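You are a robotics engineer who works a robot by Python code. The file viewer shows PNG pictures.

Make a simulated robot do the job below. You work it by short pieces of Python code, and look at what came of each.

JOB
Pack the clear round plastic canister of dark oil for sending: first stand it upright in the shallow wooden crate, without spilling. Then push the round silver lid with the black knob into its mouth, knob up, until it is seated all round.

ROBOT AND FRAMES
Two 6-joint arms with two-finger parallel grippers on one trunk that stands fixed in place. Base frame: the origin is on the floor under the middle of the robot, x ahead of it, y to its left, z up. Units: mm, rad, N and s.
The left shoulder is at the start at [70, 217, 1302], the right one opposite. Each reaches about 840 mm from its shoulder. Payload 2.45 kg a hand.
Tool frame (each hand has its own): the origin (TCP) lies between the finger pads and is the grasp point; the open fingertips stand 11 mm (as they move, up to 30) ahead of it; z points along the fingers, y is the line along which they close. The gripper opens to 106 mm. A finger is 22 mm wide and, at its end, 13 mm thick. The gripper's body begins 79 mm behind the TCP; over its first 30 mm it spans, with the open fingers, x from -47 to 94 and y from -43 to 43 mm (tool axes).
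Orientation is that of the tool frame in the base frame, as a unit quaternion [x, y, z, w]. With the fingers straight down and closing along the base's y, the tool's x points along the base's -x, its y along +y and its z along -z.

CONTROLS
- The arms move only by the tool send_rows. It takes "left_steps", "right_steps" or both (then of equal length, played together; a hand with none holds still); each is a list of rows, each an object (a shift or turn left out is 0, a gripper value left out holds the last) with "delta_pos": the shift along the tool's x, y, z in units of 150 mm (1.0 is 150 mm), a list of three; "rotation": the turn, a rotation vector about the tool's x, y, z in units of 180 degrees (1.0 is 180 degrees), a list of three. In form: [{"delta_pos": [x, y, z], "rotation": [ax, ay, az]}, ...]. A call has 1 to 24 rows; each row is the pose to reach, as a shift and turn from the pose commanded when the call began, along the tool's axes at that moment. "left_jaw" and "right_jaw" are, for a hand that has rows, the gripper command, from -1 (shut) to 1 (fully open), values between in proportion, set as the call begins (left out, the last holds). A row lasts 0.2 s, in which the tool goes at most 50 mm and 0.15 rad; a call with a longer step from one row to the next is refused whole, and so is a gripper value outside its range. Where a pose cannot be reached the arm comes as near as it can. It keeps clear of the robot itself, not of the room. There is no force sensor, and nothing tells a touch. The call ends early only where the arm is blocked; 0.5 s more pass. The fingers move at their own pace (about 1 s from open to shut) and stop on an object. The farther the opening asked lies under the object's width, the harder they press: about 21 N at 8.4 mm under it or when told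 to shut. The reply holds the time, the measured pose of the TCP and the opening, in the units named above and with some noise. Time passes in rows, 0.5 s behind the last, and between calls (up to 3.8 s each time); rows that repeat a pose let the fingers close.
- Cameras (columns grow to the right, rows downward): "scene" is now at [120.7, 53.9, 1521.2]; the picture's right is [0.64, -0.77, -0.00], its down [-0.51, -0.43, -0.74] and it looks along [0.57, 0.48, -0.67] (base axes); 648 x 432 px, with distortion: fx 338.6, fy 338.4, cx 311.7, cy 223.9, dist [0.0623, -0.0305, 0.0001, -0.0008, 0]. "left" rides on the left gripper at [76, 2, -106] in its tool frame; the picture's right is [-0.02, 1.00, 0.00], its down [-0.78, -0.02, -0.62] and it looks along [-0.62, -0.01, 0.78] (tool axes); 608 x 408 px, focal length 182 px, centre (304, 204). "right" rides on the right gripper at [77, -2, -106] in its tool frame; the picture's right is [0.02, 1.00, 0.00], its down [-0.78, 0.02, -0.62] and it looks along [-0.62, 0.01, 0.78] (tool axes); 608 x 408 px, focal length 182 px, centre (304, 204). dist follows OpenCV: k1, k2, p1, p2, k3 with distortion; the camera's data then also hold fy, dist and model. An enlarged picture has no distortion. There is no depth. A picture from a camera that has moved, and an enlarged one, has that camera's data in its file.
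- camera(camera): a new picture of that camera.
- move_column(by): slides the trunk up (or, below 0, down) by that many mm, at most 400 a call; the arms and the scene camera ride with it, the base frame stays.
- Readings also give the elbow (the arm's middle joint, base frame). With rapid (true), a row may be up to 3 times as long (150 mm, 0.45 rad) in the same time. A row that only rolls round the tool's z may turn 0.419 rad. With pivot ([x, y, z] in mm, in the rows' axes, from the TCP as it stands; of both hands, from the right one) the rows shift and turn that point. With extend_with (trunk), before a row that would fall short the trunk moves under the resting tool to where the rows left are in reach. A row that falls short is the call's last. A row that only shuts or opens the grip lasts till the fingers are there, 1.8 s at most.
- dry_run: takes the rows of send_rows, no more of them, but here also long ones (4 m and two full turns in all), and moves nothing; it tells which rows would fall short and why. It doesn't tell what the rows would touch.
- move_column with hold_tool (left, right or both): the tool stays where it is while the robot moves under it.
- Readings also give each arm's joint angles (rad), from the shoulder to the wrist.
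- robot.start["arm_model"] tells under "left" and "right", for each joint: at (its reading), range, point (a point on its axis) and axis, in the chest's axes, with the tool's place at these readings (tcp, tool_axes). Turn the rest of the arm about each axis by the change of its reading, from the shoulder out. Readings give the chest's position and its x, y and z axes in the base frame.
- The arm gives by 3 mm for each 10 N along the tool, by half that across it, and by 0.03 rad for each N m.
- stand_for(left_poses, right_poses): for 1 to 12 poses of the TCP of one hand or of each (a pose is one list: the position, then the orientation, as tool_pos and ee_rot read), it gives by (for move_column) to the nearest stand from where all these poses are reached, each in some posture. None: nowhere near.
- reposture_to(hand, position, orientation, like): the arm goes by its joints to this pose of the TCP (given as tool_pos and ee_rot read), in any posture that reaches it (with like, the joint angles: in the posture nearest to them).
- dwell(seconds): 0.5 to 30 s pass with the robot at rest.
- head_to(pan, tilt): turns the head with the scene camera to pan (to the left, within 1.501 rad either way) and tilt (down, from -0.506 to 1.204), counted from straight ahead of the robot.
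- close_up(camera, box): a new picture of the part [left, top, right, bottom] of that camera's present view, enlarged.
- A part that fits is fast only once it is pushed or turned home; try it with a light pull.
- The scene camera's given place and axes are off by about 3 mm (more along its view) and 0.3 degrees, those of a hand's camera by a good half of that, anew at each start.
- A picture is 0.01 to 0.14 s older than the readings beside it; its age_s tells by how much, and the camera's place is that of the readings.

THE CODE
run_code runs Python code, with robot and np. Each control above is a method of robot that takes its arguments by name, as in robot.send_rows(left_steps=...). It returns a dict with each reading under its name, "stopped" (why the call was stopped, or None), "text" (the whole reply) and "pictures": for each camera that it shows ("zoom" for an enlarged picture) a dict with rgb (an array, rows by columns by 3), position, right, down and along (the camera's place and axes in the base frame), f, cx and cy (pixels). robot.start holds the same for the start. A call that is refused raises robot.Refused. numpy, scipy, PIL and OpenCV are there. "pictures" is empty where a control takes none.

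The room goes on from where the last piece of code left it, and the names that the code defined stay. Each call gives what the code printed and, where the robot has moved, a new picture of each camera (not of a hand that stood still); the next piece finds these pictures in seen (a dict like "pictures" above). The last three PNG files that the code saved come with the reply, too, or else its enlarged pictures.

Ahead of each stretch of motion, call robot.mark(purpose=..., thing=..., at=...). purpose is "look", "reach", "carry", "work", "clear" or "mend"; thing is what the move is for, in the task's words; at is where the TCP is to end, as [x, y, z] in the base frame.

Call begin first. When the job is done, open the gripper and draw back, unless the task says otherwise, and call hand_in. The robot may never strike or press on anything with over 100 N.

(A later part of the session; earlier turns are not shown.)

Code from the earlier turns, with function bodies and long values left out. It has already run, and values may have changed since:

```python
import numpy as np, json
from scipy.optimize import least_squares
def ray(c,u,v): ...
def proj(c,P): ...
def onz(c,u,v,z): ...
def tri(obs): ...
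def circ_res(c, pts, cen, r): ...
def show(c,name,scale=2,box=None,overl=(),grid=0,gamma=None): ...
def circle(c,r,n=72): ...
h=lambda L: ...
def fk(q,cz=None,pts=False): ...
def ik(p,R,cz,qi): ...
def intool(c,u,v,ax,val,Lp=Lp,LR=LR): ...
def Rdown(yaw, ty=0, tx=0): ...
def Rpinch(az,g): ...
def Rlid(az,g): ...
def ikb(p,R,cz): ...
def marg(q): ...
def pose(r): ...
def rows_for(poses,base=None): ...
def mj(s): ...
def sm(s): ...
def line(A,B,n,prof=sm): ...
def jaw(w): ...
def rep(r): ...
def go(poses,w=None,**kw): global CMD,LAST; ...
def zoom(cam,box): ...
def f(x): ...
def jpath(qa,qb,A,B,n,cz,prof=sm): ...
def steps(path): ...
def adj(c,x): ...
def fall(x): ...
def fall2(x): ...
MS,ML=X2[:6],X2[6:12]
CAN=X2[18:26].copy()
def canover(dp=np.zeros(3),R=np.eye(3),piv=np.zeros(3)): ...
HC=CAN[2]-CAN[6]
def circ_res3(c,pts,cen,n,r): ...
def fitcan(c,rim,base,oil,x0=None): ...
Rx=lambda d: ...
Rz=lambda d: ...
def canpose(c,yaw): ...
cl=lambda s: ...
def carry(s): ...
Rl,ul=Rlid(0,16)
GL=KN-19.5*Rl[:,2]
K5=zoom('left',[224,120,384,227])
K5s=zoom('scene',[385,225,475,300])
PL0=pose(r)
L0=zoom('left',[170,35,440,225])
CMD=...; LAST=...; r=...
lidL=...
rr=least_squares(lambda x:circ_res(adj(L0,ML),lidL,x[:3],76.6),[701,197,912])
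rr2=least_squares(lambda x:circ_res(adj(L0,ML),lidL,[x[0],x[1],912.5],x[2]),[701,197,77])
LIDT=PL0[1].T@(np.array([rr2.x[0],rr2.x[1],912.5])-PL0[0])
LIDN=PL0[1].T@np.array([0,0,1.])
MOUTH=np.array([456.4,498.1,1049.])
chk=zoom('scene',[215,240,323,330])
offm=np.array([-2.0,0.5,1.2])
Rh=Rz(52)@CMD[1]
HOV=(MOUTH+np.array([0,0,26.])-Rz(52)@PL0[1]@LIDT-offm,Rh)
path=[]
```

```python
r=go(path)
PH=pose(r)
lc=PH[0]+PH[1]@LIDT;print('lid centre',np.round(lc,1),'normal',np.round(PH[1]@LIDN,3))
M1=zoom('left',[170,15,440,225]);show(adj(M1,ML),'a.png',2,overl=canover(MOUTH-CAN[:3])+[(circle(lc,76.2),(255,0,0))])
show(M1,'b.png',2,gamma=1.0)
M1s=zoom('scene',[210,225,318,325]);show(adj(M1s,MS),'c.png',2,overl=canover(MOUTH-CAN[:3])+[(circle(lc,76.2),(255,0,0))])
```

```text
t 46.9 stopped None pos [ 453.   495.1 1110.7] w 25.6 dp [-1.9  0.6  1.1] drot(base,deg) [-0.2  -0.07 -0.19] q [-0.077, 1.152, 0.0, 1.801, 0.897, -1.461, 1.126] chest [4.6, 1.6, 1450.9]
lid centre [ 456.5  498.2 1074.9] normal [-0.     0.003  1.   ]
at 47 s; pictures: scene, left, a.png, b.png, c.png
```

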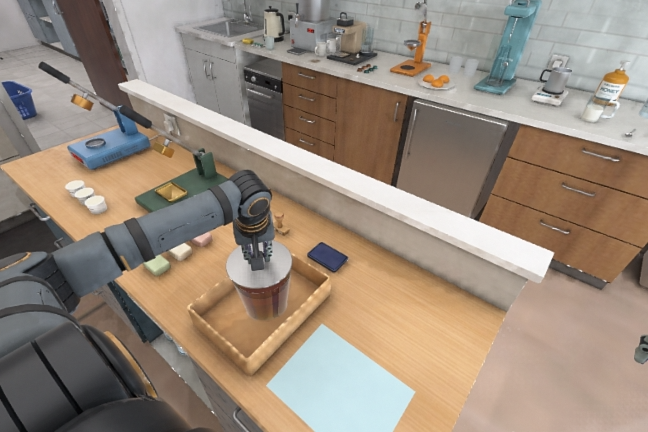

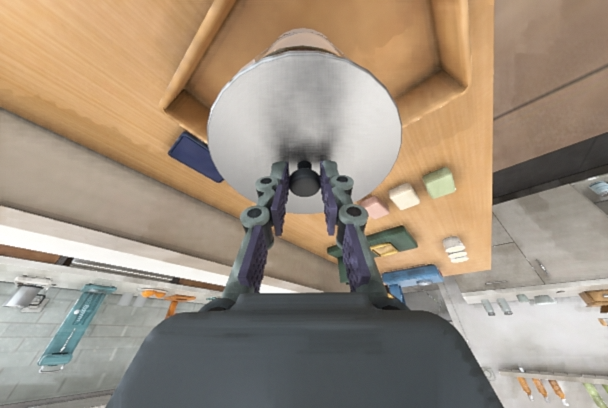

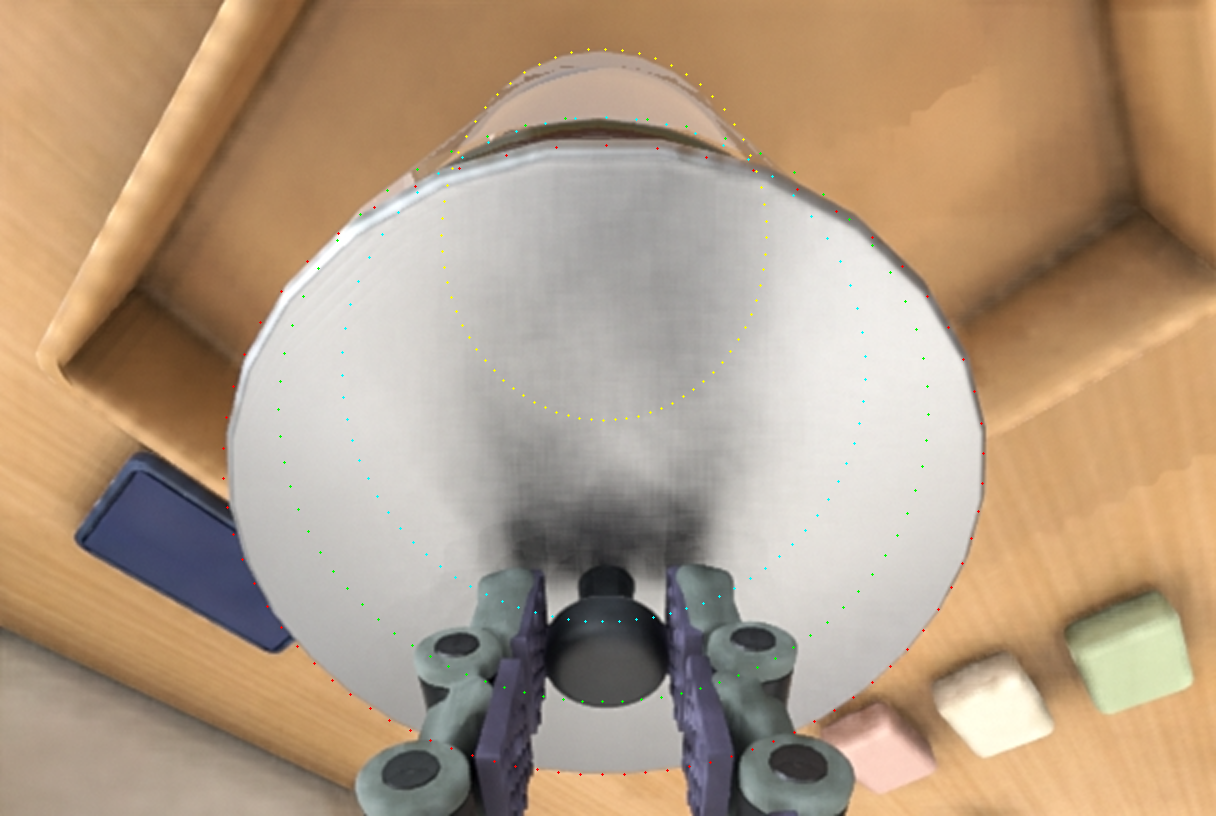

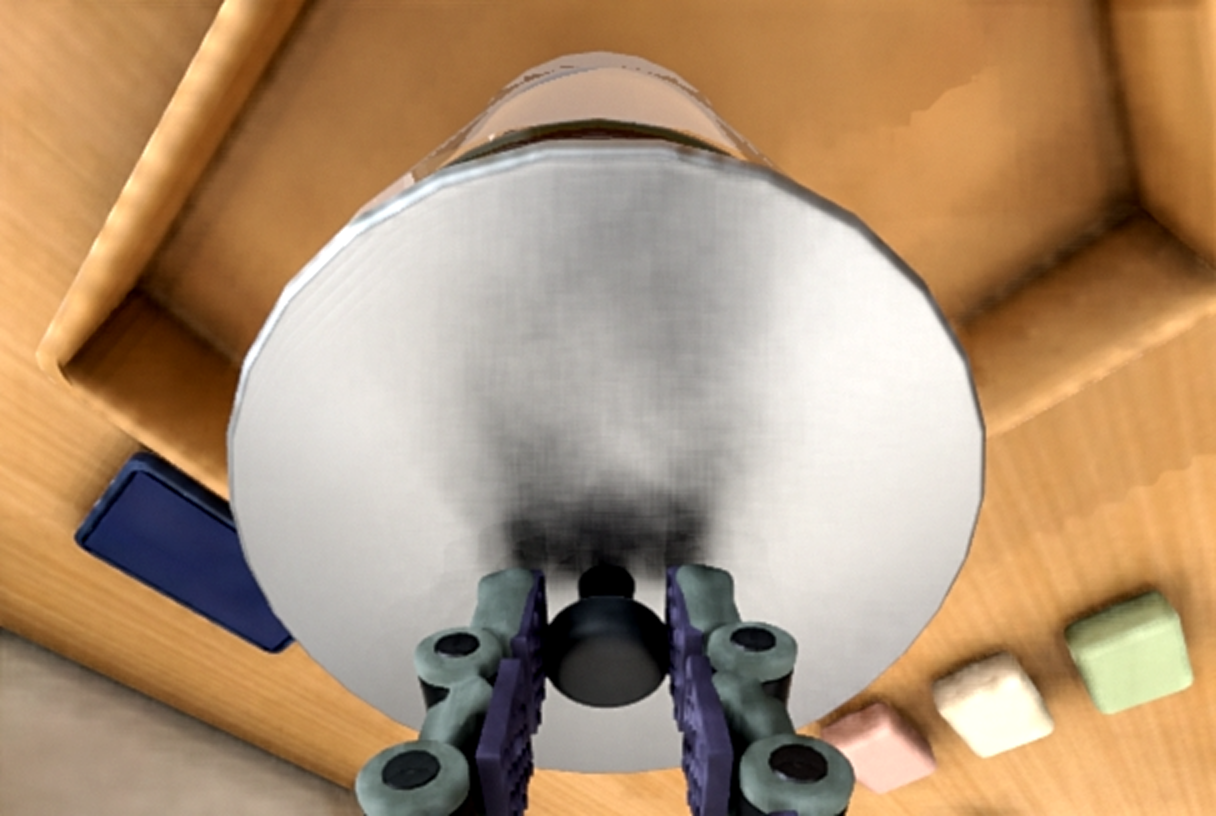

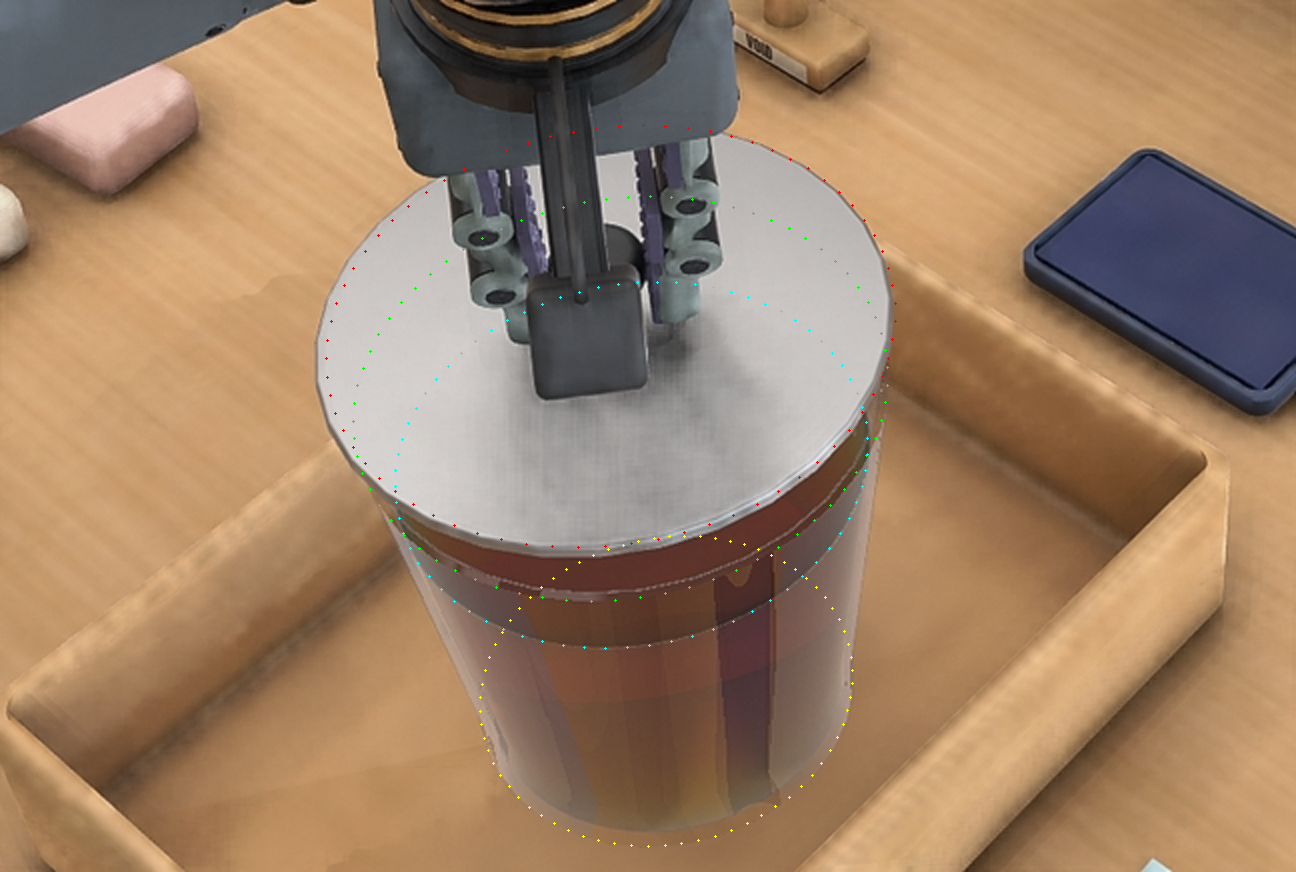

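```python
N1=zoom('left',[224,20,384,127]);show(adj(N1,ML),'a.png',2,overl=[(circle(MOUTH,CAN[3],180),(0,255,0)),(circle(MOUTH-[0,0,29.5],CAN[5],180),(0,255,255)),(circle(MOUTH-[0,0,HC],CAN[7],90),(255,255,0))],gamma=1.0)
N1s=zoom('scene',[220,240,304,305]);show(N1s,'b.png',2)
lidM=h([(316,360),(328,305),(365,245),(410,203),(440,181),(750,140),(810,172),(860,220),(886,270),(891,320),(880,370),(848,425),(790,480),(710,523),(620,548),(540,549),(460,530),(395,495),(345,445),(322,400)])
c=adj(M1s,MS)
rr=least_squares(lambda x:circ_res(c,lidM,[x[0],x[1],x[2]],76.8),[456,498,1074]);print(np.round(rr.x,1),np.round(rr.fun,1))
rr=least_squares(lambda x:circ_res(c,lidM,[x[0],x[1],1074.9],x[2]),[456,498,76]);print(np.round(rr.x,1))
rimK=h([(264,330),(273,270),(305,208),(365,147),(450,100),(540,77),(630,75),(720,95),(790,137),(840,195),(858,260),(850,325),(820,385),(765,442),(690,488),(600,518),(520,523),(430,512),(355,480),(300,425),(272,375)])
rr=least_squares(lambda x:circ_res(adj(chk,MS),rimK,[x[0],x[1],1049],x[2]),[456,498,73]);print(np.round(rr.x,1),np.round(rr.fun,1))
```

```text
[ 456.5  500.4 1072.9] [ 0.9  0.4 -0.4 -0.9 -0.6  1.   0.1 -0.1  0.2  0.  -0.2 -0.4 -0.5 -0.3
  0.6  0.4 -0.2 -0.6 -0.2  0.6]
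[455.4 499.   76.5]
[456.6 497.7  73.1] [-0.  -0.1 -0.1  0.1  0.2  0.  -0.1  0.2 -0.3  0.2  0.1 -0.  -0.1 -0.3
 -0.2  0.3 -0.2  0.3  0.5 -0.5 -0.1]
at 47 s; pictures: a.png, b.png
```

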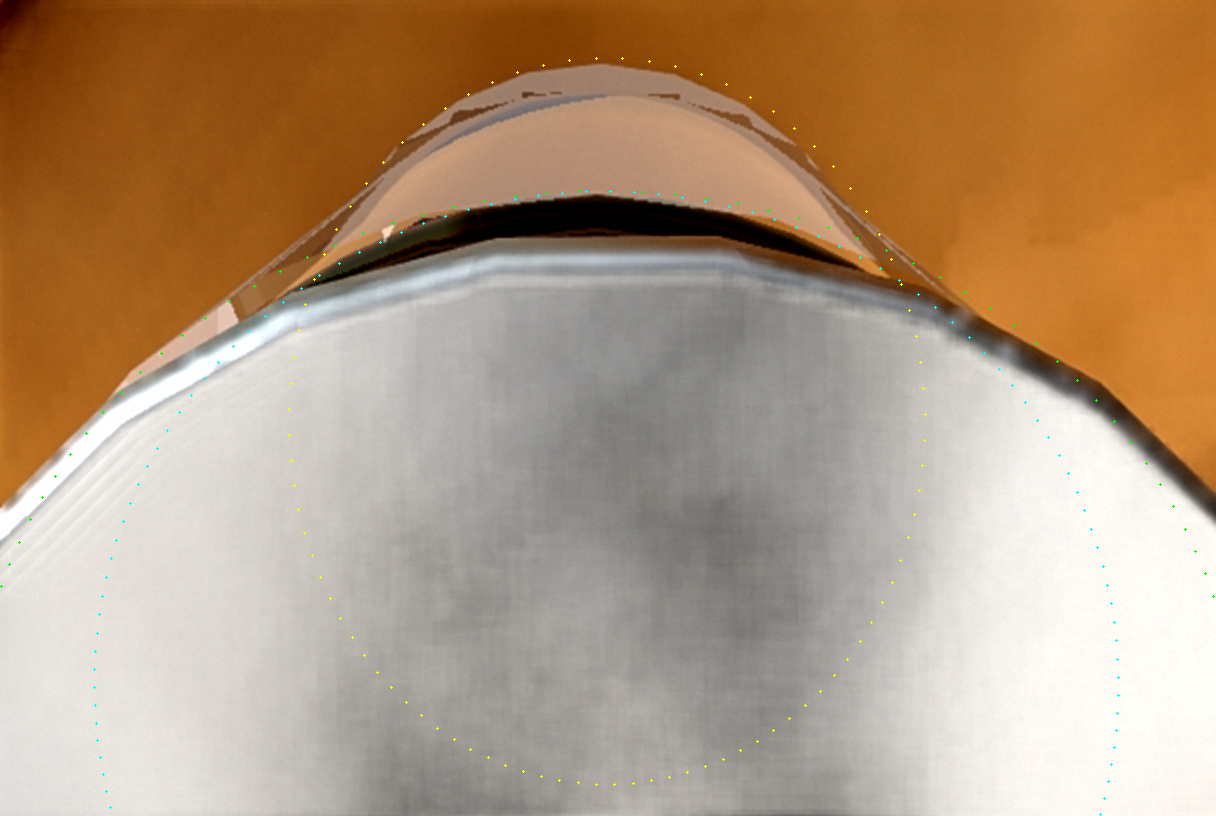

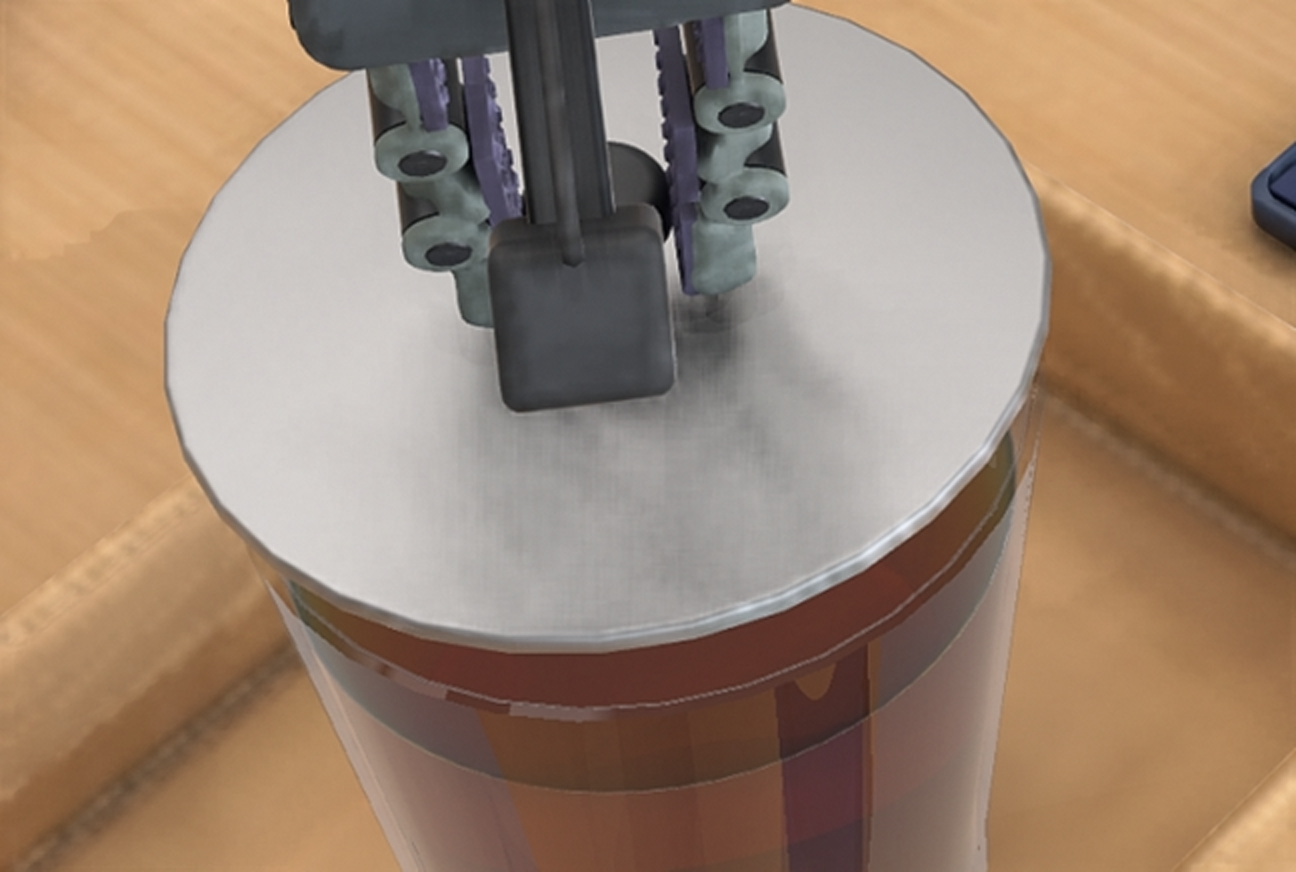

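```python
robot.mark(purpose='work',thing='round silver lid with the black knob',at=[454,494,1087])
A=CMD;path=[]
Rlv=Rx(0.15)@CMD[1]
for s in np.arange(1,11)/10:
    path.append((A[0]+np.array([1.0,-0.9,0])*mj(cl(s/0.4))+np.array([0,0,-24.])*sm(s),Rlv))
r=go(path)
def lidnow():
    p,R=pose(LAST);return p+R@LIDT
print('lid top if unslipped',np.round(lidnow(),1))
O1=zoom('left',[170,15,440,225]);show(adj(O1,ML),'a.png',2,overl=[(circle(lidnow(),76.2),(255,0,0))])
O1s=zoom('scene',[220,245,304,310]);show(adj(O1s,MS),'b.png',2,overl=[(circle(MOUTH,CAN[3]),(0,255,0)),(circle(MOUTH-[0,0,29.5],CAN[5]),(0,255,255))])
```

```text
t 49.1 stopped None pos [ 453.5  494.1 1090.6] w 25.6 dp [-2.4  0.5  5. ] drot(base,deg) [-0.03 -0.17 -0.28] q [-0.07, 1.061, 0.0, 1.773, 0.808, -1.463, 1.089] chest [4.3, 1.2, 1452.2]
lid top if unslipped [ 457.   497.3 1054.8]
at 49 s; pictures: scene, left, a.png, b.png
```

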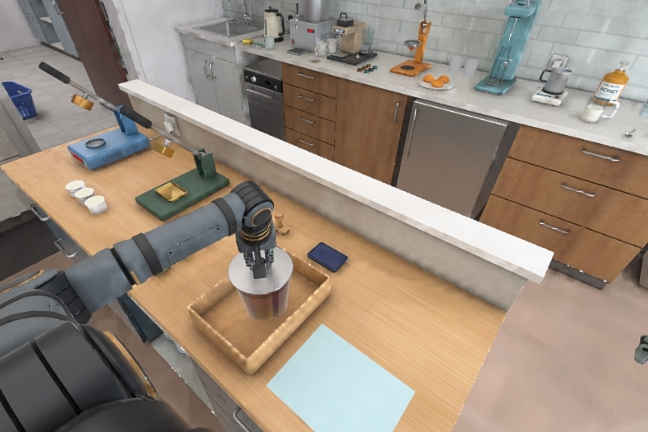

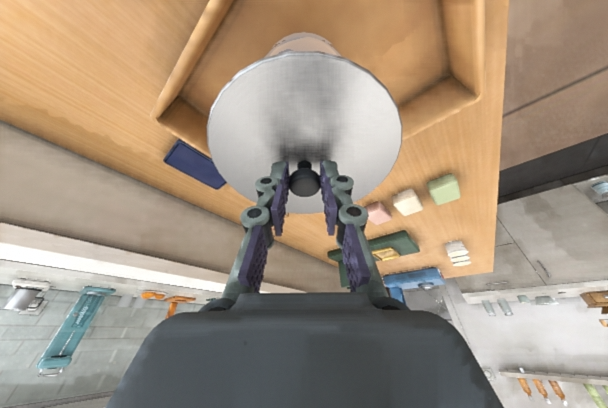

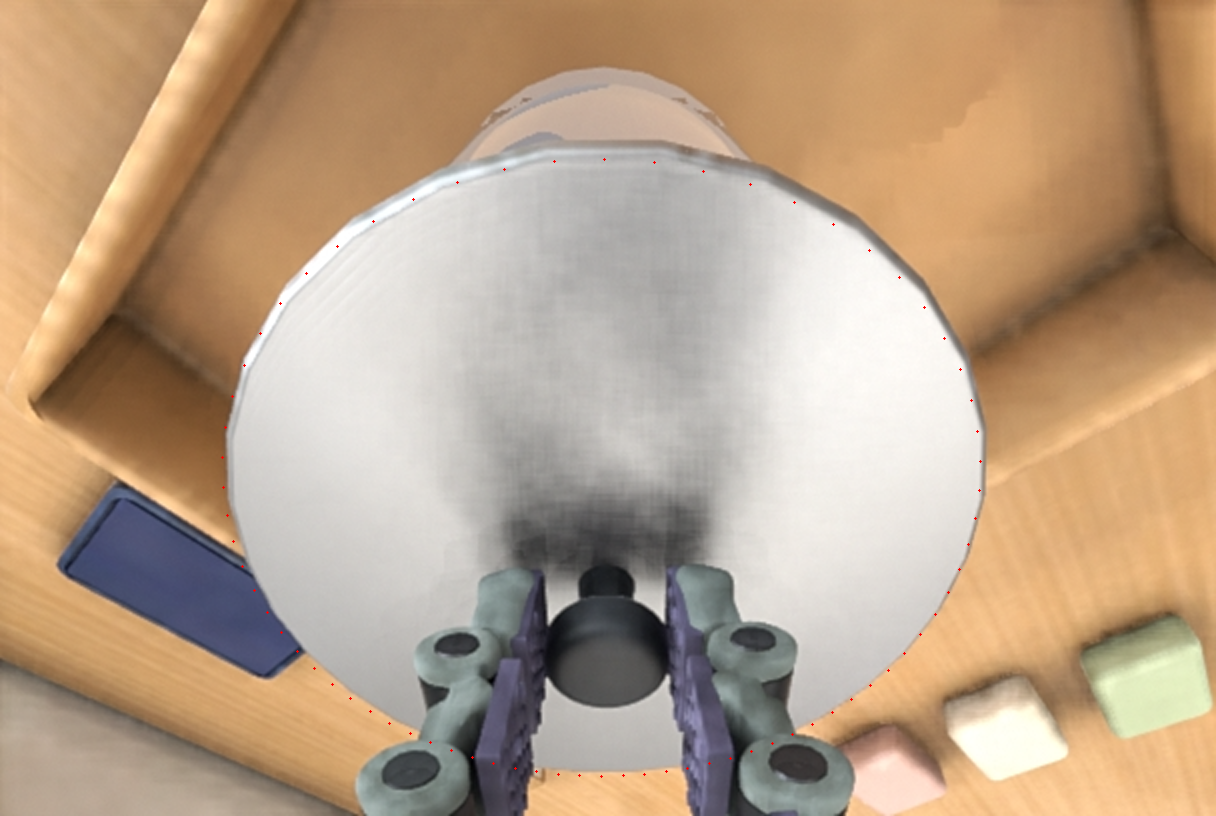

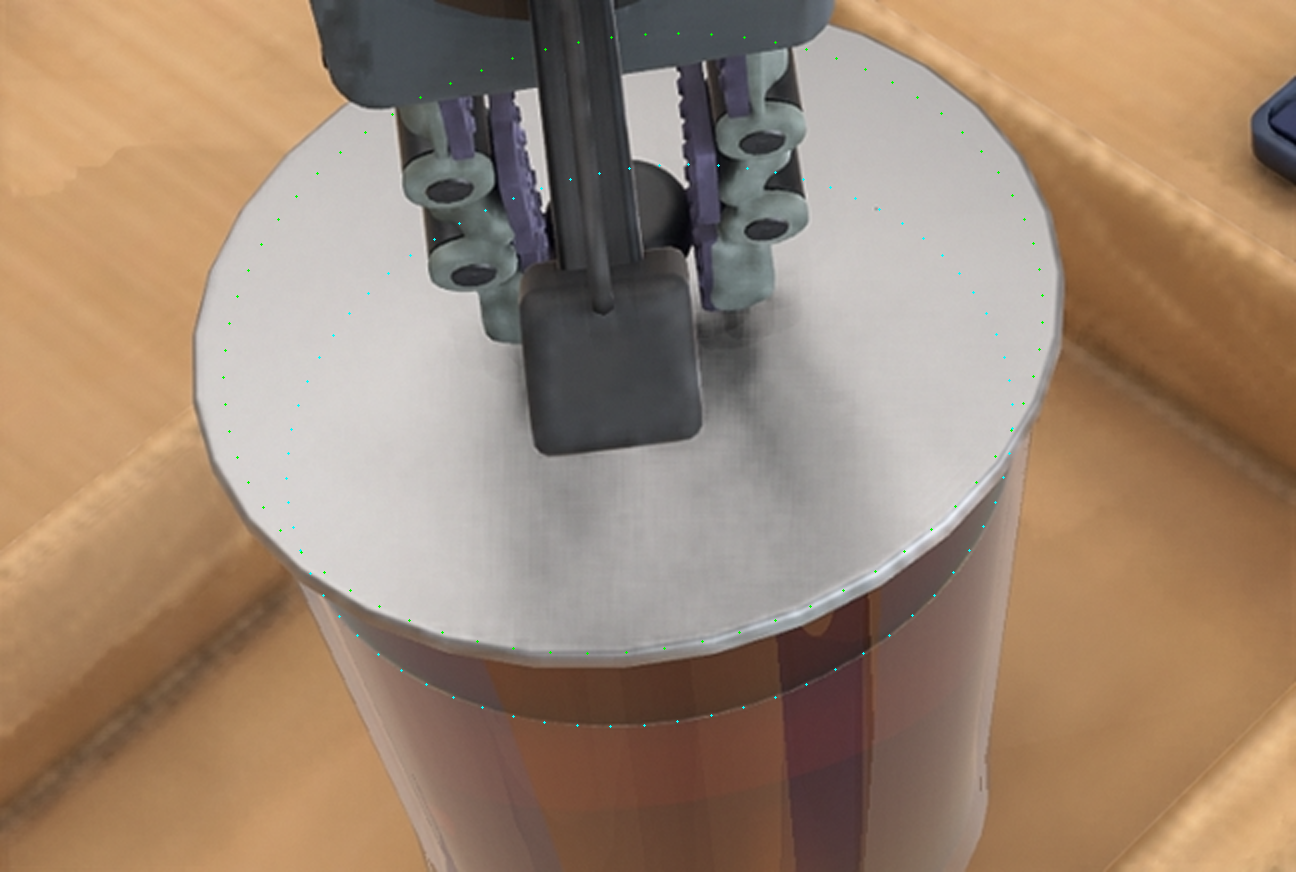

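```python
T=(CMD[0]+np.array([0,0,-8.]),CMD[1])
r=go(line(CMD,T,5)+[T]*2)
print('lid top if unslipped',np.round(lidnow(),1))
O2=zoom('left',[170,15,440,225]);show(adj(O2,ML),'a.png',2,overl=[(circle(lidnow(),76.2),(255,0,0))])
O2s=zoom('scene',[220,245,304,310]);show(adj(O2s,MS),'b.png',2,overl=[(circle(MOUTH,CAN[3]),(0,255,0)),(circle(MOUTH-[0,0,29.5],CAN[5]),(0,255,255))])
```

```text
t 50.5 stopped None pos [ 452.8  492.3 1086.7] w 25.6 dp [-3.1 -1.3  9.1] drot(base,deg) [ 0.34 -0.63 -0.35] q [-0.07, 1.045, 0.0, 1.768, 0.785, -1.456, 1.084] chest [0.6, -0.1, 1451.0]
lid top if unslipped [ 456.6  495.8 1051. ]
at 51 s; pictures: scene, left, a.png, b.png
```

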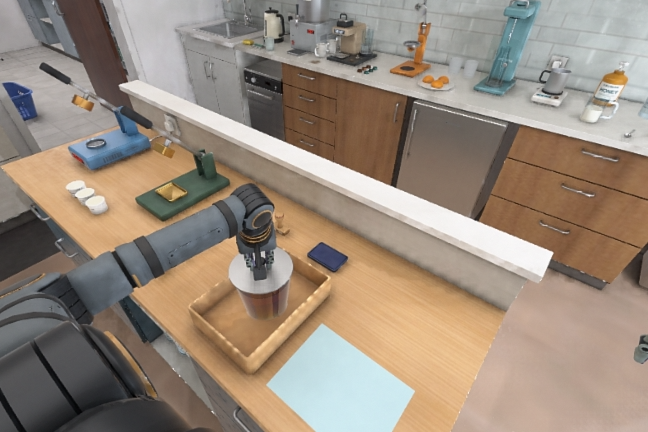

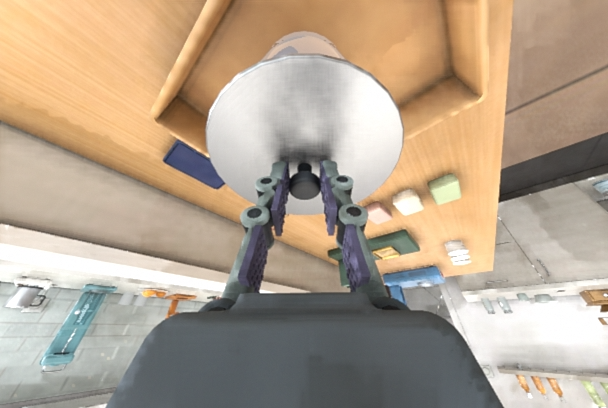

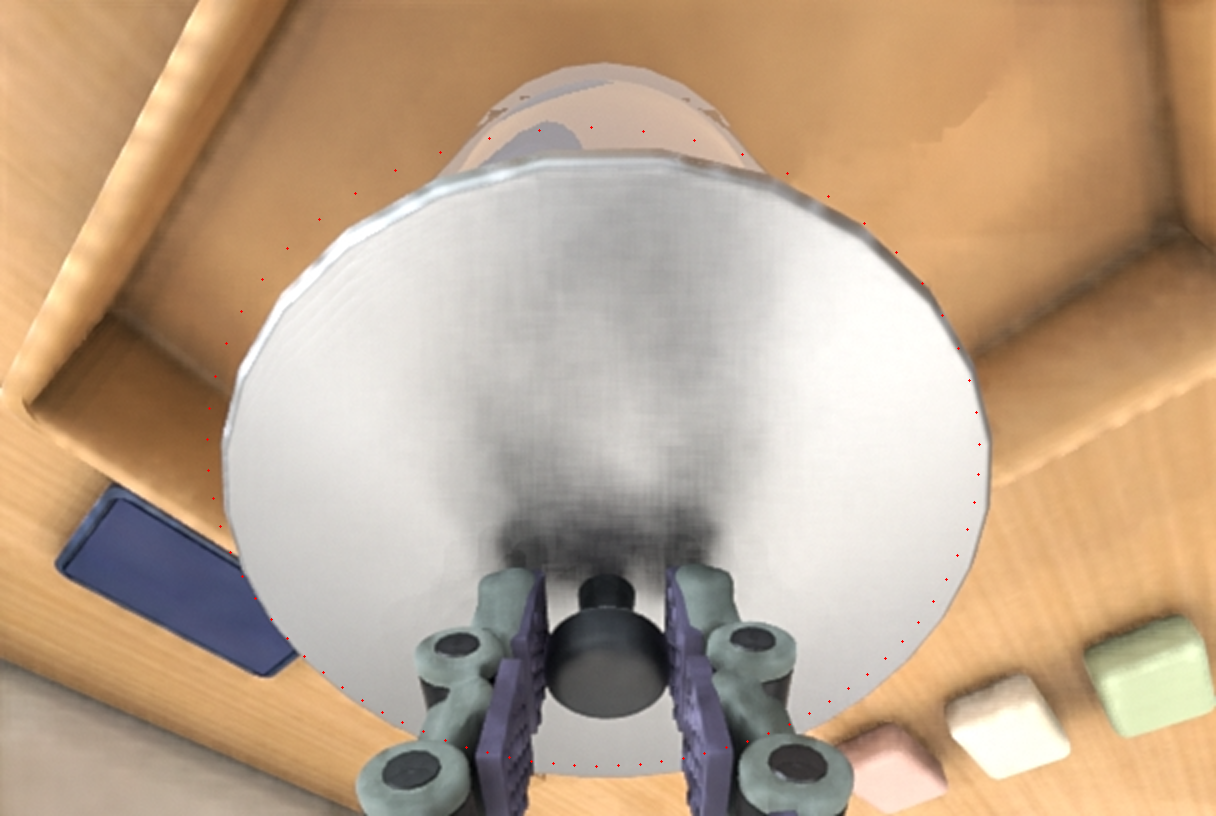

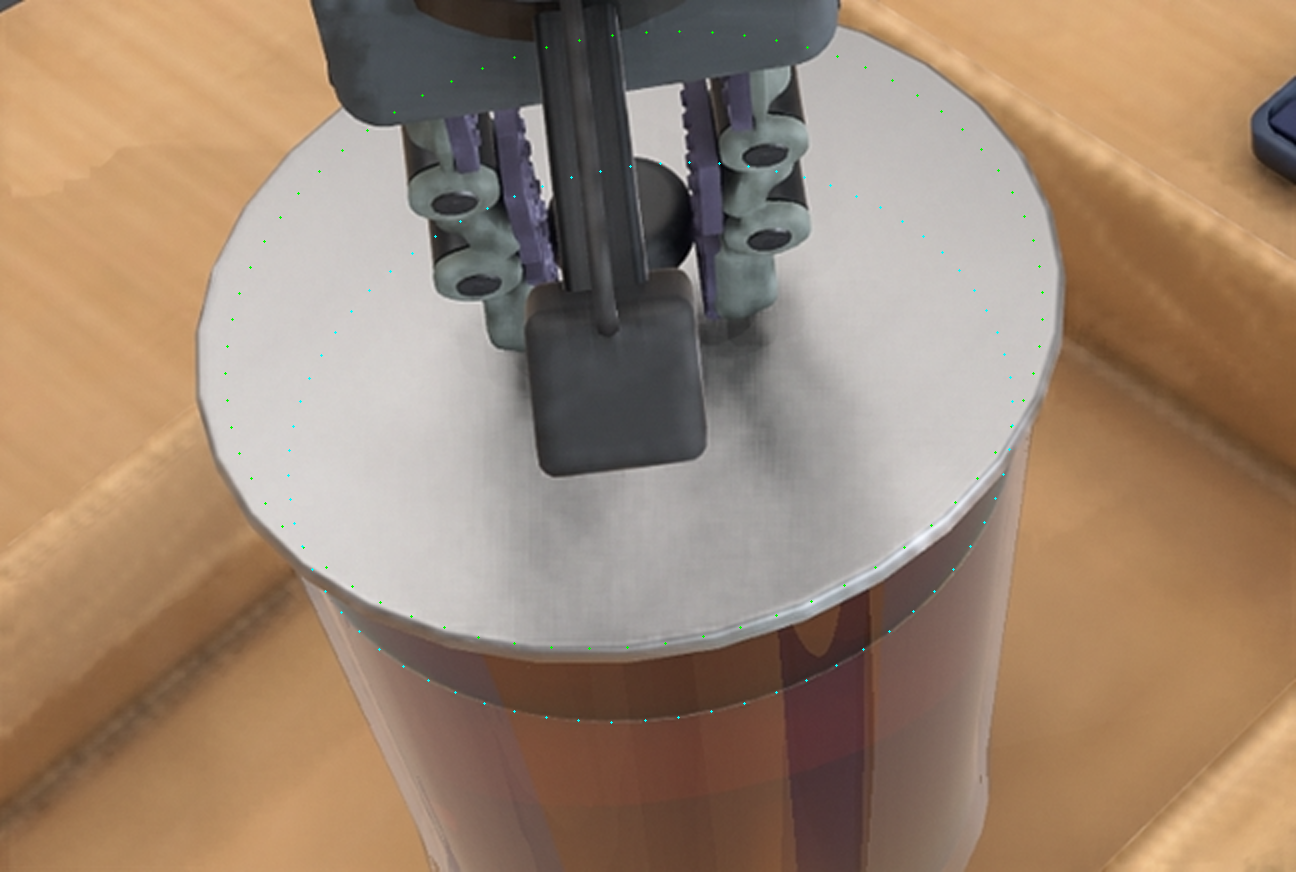

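```python
def edges(c,cen,R,angs,rng=8,sign=None):
    im=c['rgb'].astype(float);g=im[...,2]-0.55*im[...,0];out=[]
    from scipy.ndimage import map_coordinates,gaussian_filter
    g=gaussian_filter(g,0.7)
    for a in angs:
        P=cen+R*np.array([np.cos(a),np.sin(a),0]);t=np.array([-np.sin(a),np.cos(a),0])
        p,q,cc=proj(c,[P,P+t,cen]);tt=(q-p)/np.linalg.norm(q-p);n=np.array([tt[1],-tt[0]])
        if n@(p-cc)<0:n=-n
        s=np.arange(-rng,rng,0.1);xy=p+s[:,None]*n
        if xy.min()<1 or xy[:,0].max()>im.shape[1]-2 or xy[:,1].max()>im.shape[0]-2:continue
        v=map_coordinates(g,[xy[:,1],xy[:,0]],order=1);d=np.gradient(v)
        k=np.argmin(d);out.append((a,*xy[k]))
    return np.array(out)
def lidfit(c,cen,excl=(25,85)):
    angs=np.radians([a for a in np.arange(0,360,2.5) if not excl[0]<a<excl[1]])
    E=edges(c,cen,76.6,angs)
    # silhouette: top edge on the far side, lower edge on the near side
    def f(x):
        o=[]
        for a,u,v in E:
            e=[]
            for dz in (0,-x[3]):
                p=onz(c,u,v,x[2]+dz);e.append(np.hypot(p[0]-x[0],p[1]-x[1])-76.4)
            o.append(min(e))
        return np.array(o)
    return f,E
for nm,cimg,cen in (('hover',N1s,np.array([455.4,499,1073.5])),('12N',O1s,np.array([456.4,498,1052.5])),('26N',O2s,np.array([456.4,498,1052.]))):
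    c=adj(cimg,MS);f,E=lidfit(c,cen)
    hd=np.array([np.cos(np.radians(52)),np.sin(np.radians(52))]);lt=np.array([-hd[1],hd[0]])
    # along-heading offset held at 0 (concentric), lateral free
    rr=least_squares(lambda y:f(np.r_[MOUTH[:2]+lt*y[0],y[1],y[2]]),[0,cen[2]+1,2.5],loss='soft_l1',f_scale=0.3)
    print(nm,np.round(rr.x,2),'lower edge z',round(rr.x[1]-rr.x[2],2),np.round(np.median(np.abs(rr.fun)),2))
c=adj(L0,ML)
for u,v in h([(600,68),(600,84),(600,92)]):
    o,d=ray(c,u,v);print([np.round((o+d*((701.2-R_)-o[0])/d[0])[2],1) for R_ in (76.2,75.6)])
P1=zoom('scene',[232,275,296,318]);show(adj(P1,MS),'b.png',2,overl=[(circle(MOUTH,CAN[3]),(0,255,0)),(circle(MOUTH,76.4),(255,0,0)),(circle(MOUTH-[0,0,29.5],CAN[5]),(0,255,255))])
```

```text
hover [   1.52 1075.94    4.01] lower edge z 1071.94 0.31
12N [9.00000e-02 1.05449e+03 4.56000e+00] lower edge z 1049.93 0.41
26N [-1.20000e-01  1.05436e+03  3.95000e+00] lower edge z 1050.41 0.54
[np.float64(906.6), np.float64(904.2)]
[np.float64(912.5), np.float64(910.3)]
[np.float64(915.3), np.float64(913.1)]
at 51 s; pictures: b.png
```

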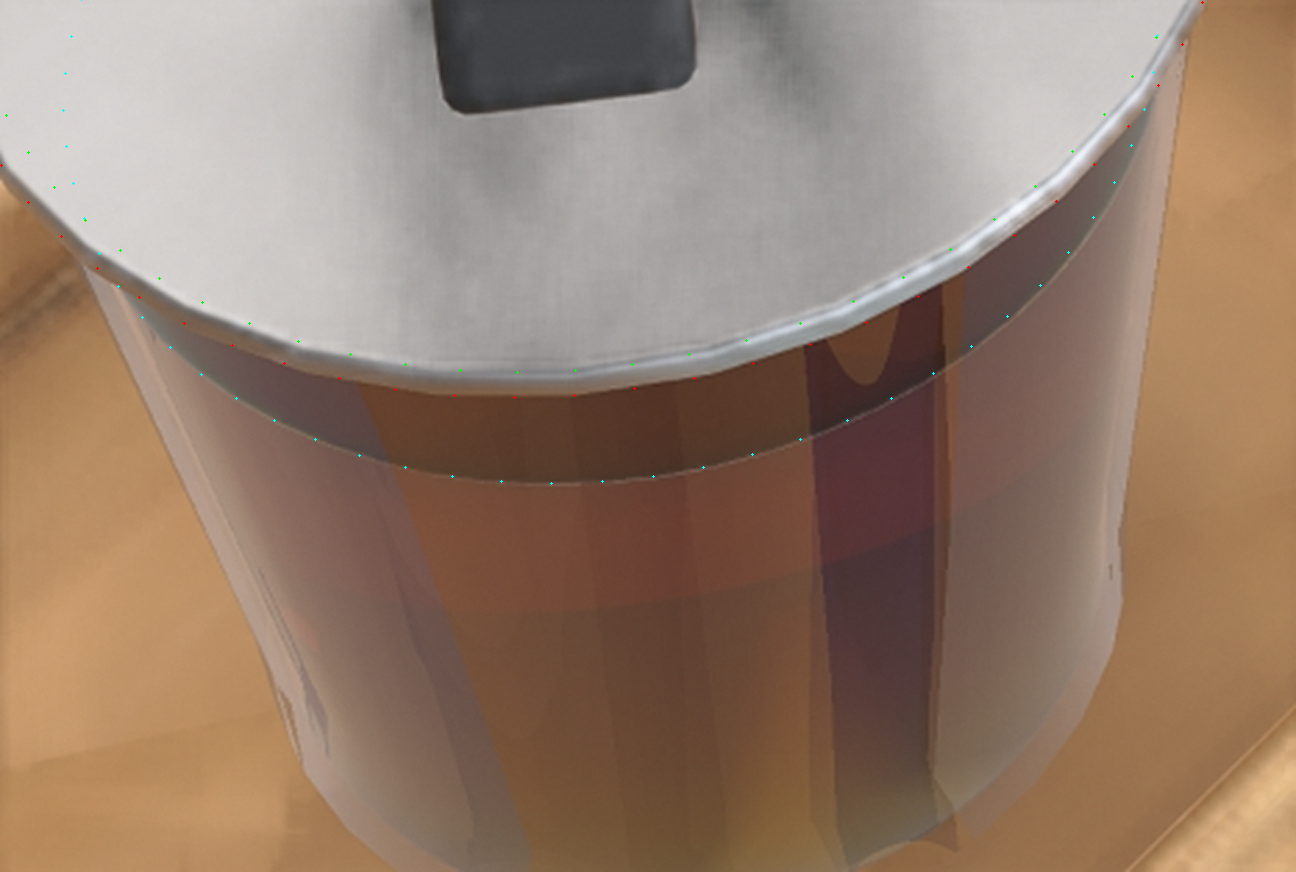

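```python
T=(CMD[0]+np.array([0.5,1.0,-6.]),CMD[1])
r=go(line(CMD,T,4)+[T]*2)
O3=zoom('left',[170,15,440,225]);show(O3,'a.png',2)
O3s=zoom('scene',[220,245,304,310])
P2s=zoom('scene',[232,275,296,318]);show(adj(P2s,MS),'b.png',2,overl=[(circle(MOUTH,CAN[3]),(0,255,0)),(circle(MOUTH,76.4),(255,0,0)),(circle(MOUTH-[0,0,29.5],CAN[5]),(0,255,255))])
def lidz(cimg,cen=np.array([456.4,498,1052.])):
    c=adj(cimg,MS);f,E=lidfit(c,cen)
    rr=least_squares(lambda y:f(np.r_[MOUTH[:2]+lt*y[0],y[1],4.2]),[0,cen[2]+1],loss='soft_l1',f_scale=0.3)
    return np.round(rr.x,2),round(float(np.median(np.abs(rr.fun))),2)
print(lidz(O1s),lidz(O2s),lidz(O3s))
```

```text
t 51.8 stopped None pos [ 453.4  492.4 1084. ] w 25.1 dp [-3.  -2.2 12.4] drot(base,deg) [ 0.53 -0.54 -0.22] q [-0.054, 1.018, 0.0, 1.751, 0.761, -1.466, 1.063] chest [-0.6, -1.3, 1452.6]
(array([6.00000e-02, 1.05425e+03]), 0.46) (array([-1.10000e-01,  1.05447e+03]), 0.56) (array([-5.00000e-02,  1.05419e+03]), 0.48)
at 52 s; pictures: scene, a.png, b.png
```

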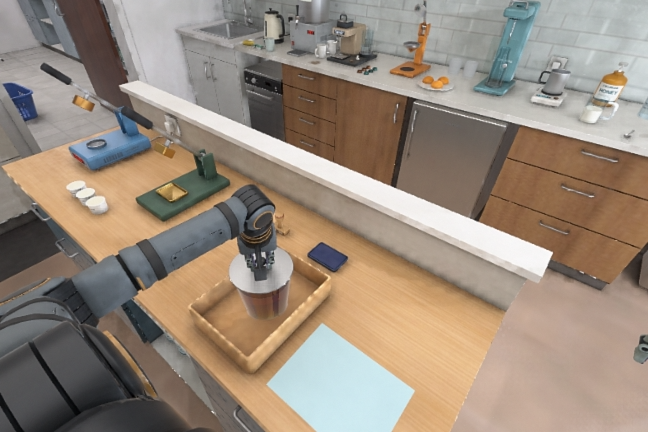

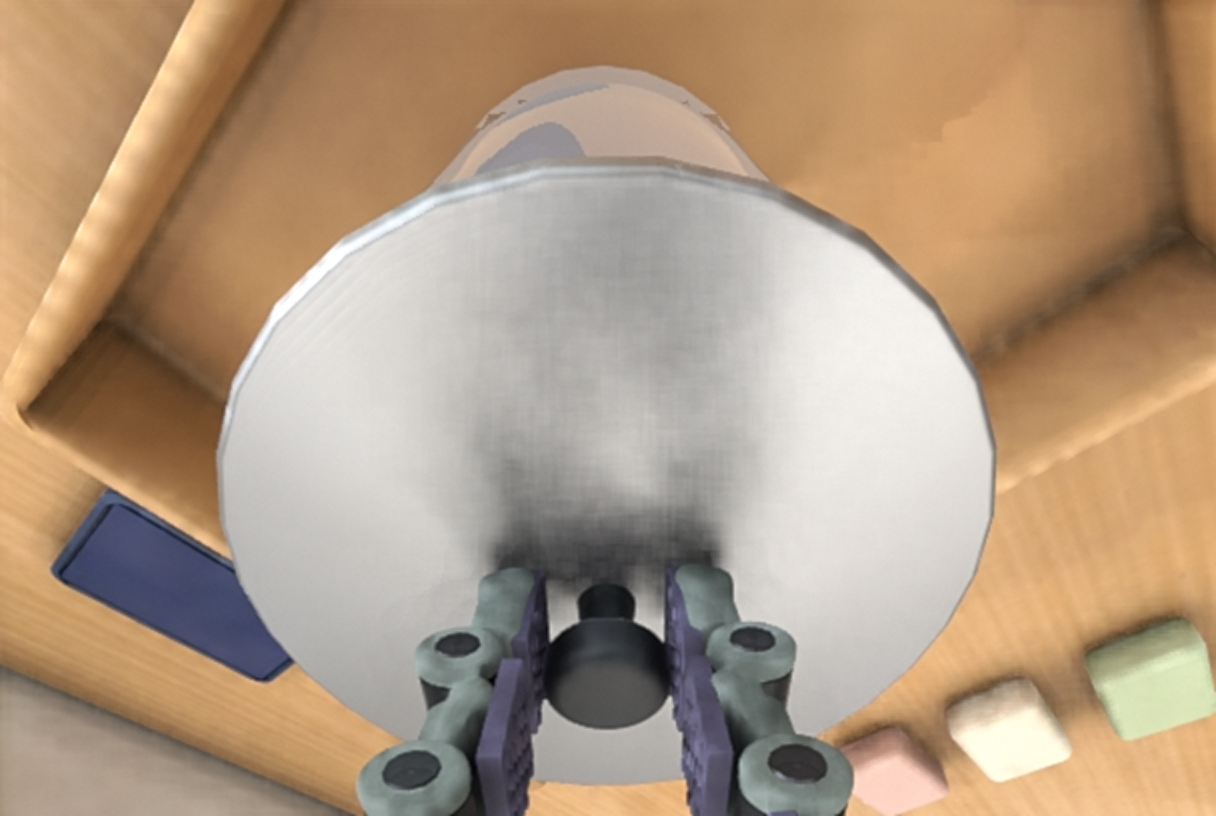

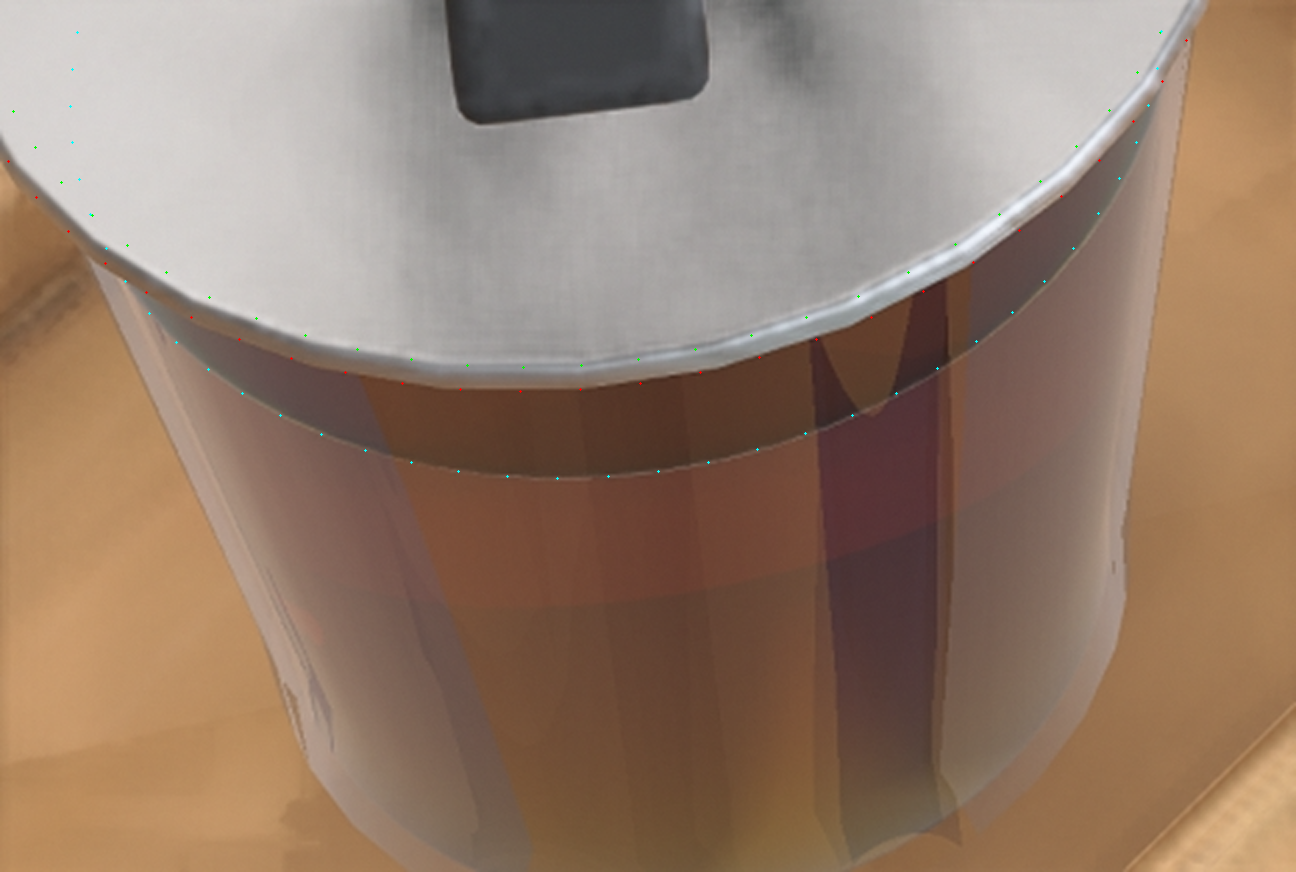

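```python
robot.mark(purpose='work',thing='round silver lid with the black knob',at=[453,493,1086])
T=(np.array([455.6,492.6,1085.4]),CMD[1])
r=go(line(CMD,T,6)+[T])
O4=zoom('left',[170,15,440,225]);show(O4,'a.png',2)
O4s=zoom('scene',[220,245,304,310]);print(lidz(O4s))
P3s=zoom('scene',[228,275,300,326]);show(adj(P3s,MS),'b.png',2,overl=[(circle(MOUTH,76.4),(255,0,0)),(circle(MOUTH-[0,0,29.5],CAN[5]),(0,255,255)),(circle(MOUTH-[0,0,HC],CAN[7]),(255,255,0))])
```

```text
t 53.6 stopped None pos [ 452.9  492.6 1087.8] w 25.1 dp [-2.7  0.   2.4] drot(base,deg) [-0.24 -0.27 -0.3 ] q [-0.077, 1.063, 0.0, 1.775, 0.808, -1.457, 1.094] chest [3.6, 1.9, 1451.3]
(array([-9.00000e-02,  1.05657e+03]), 0.52)
at 54 s; pictures: scene, left, a.png, b.png
```

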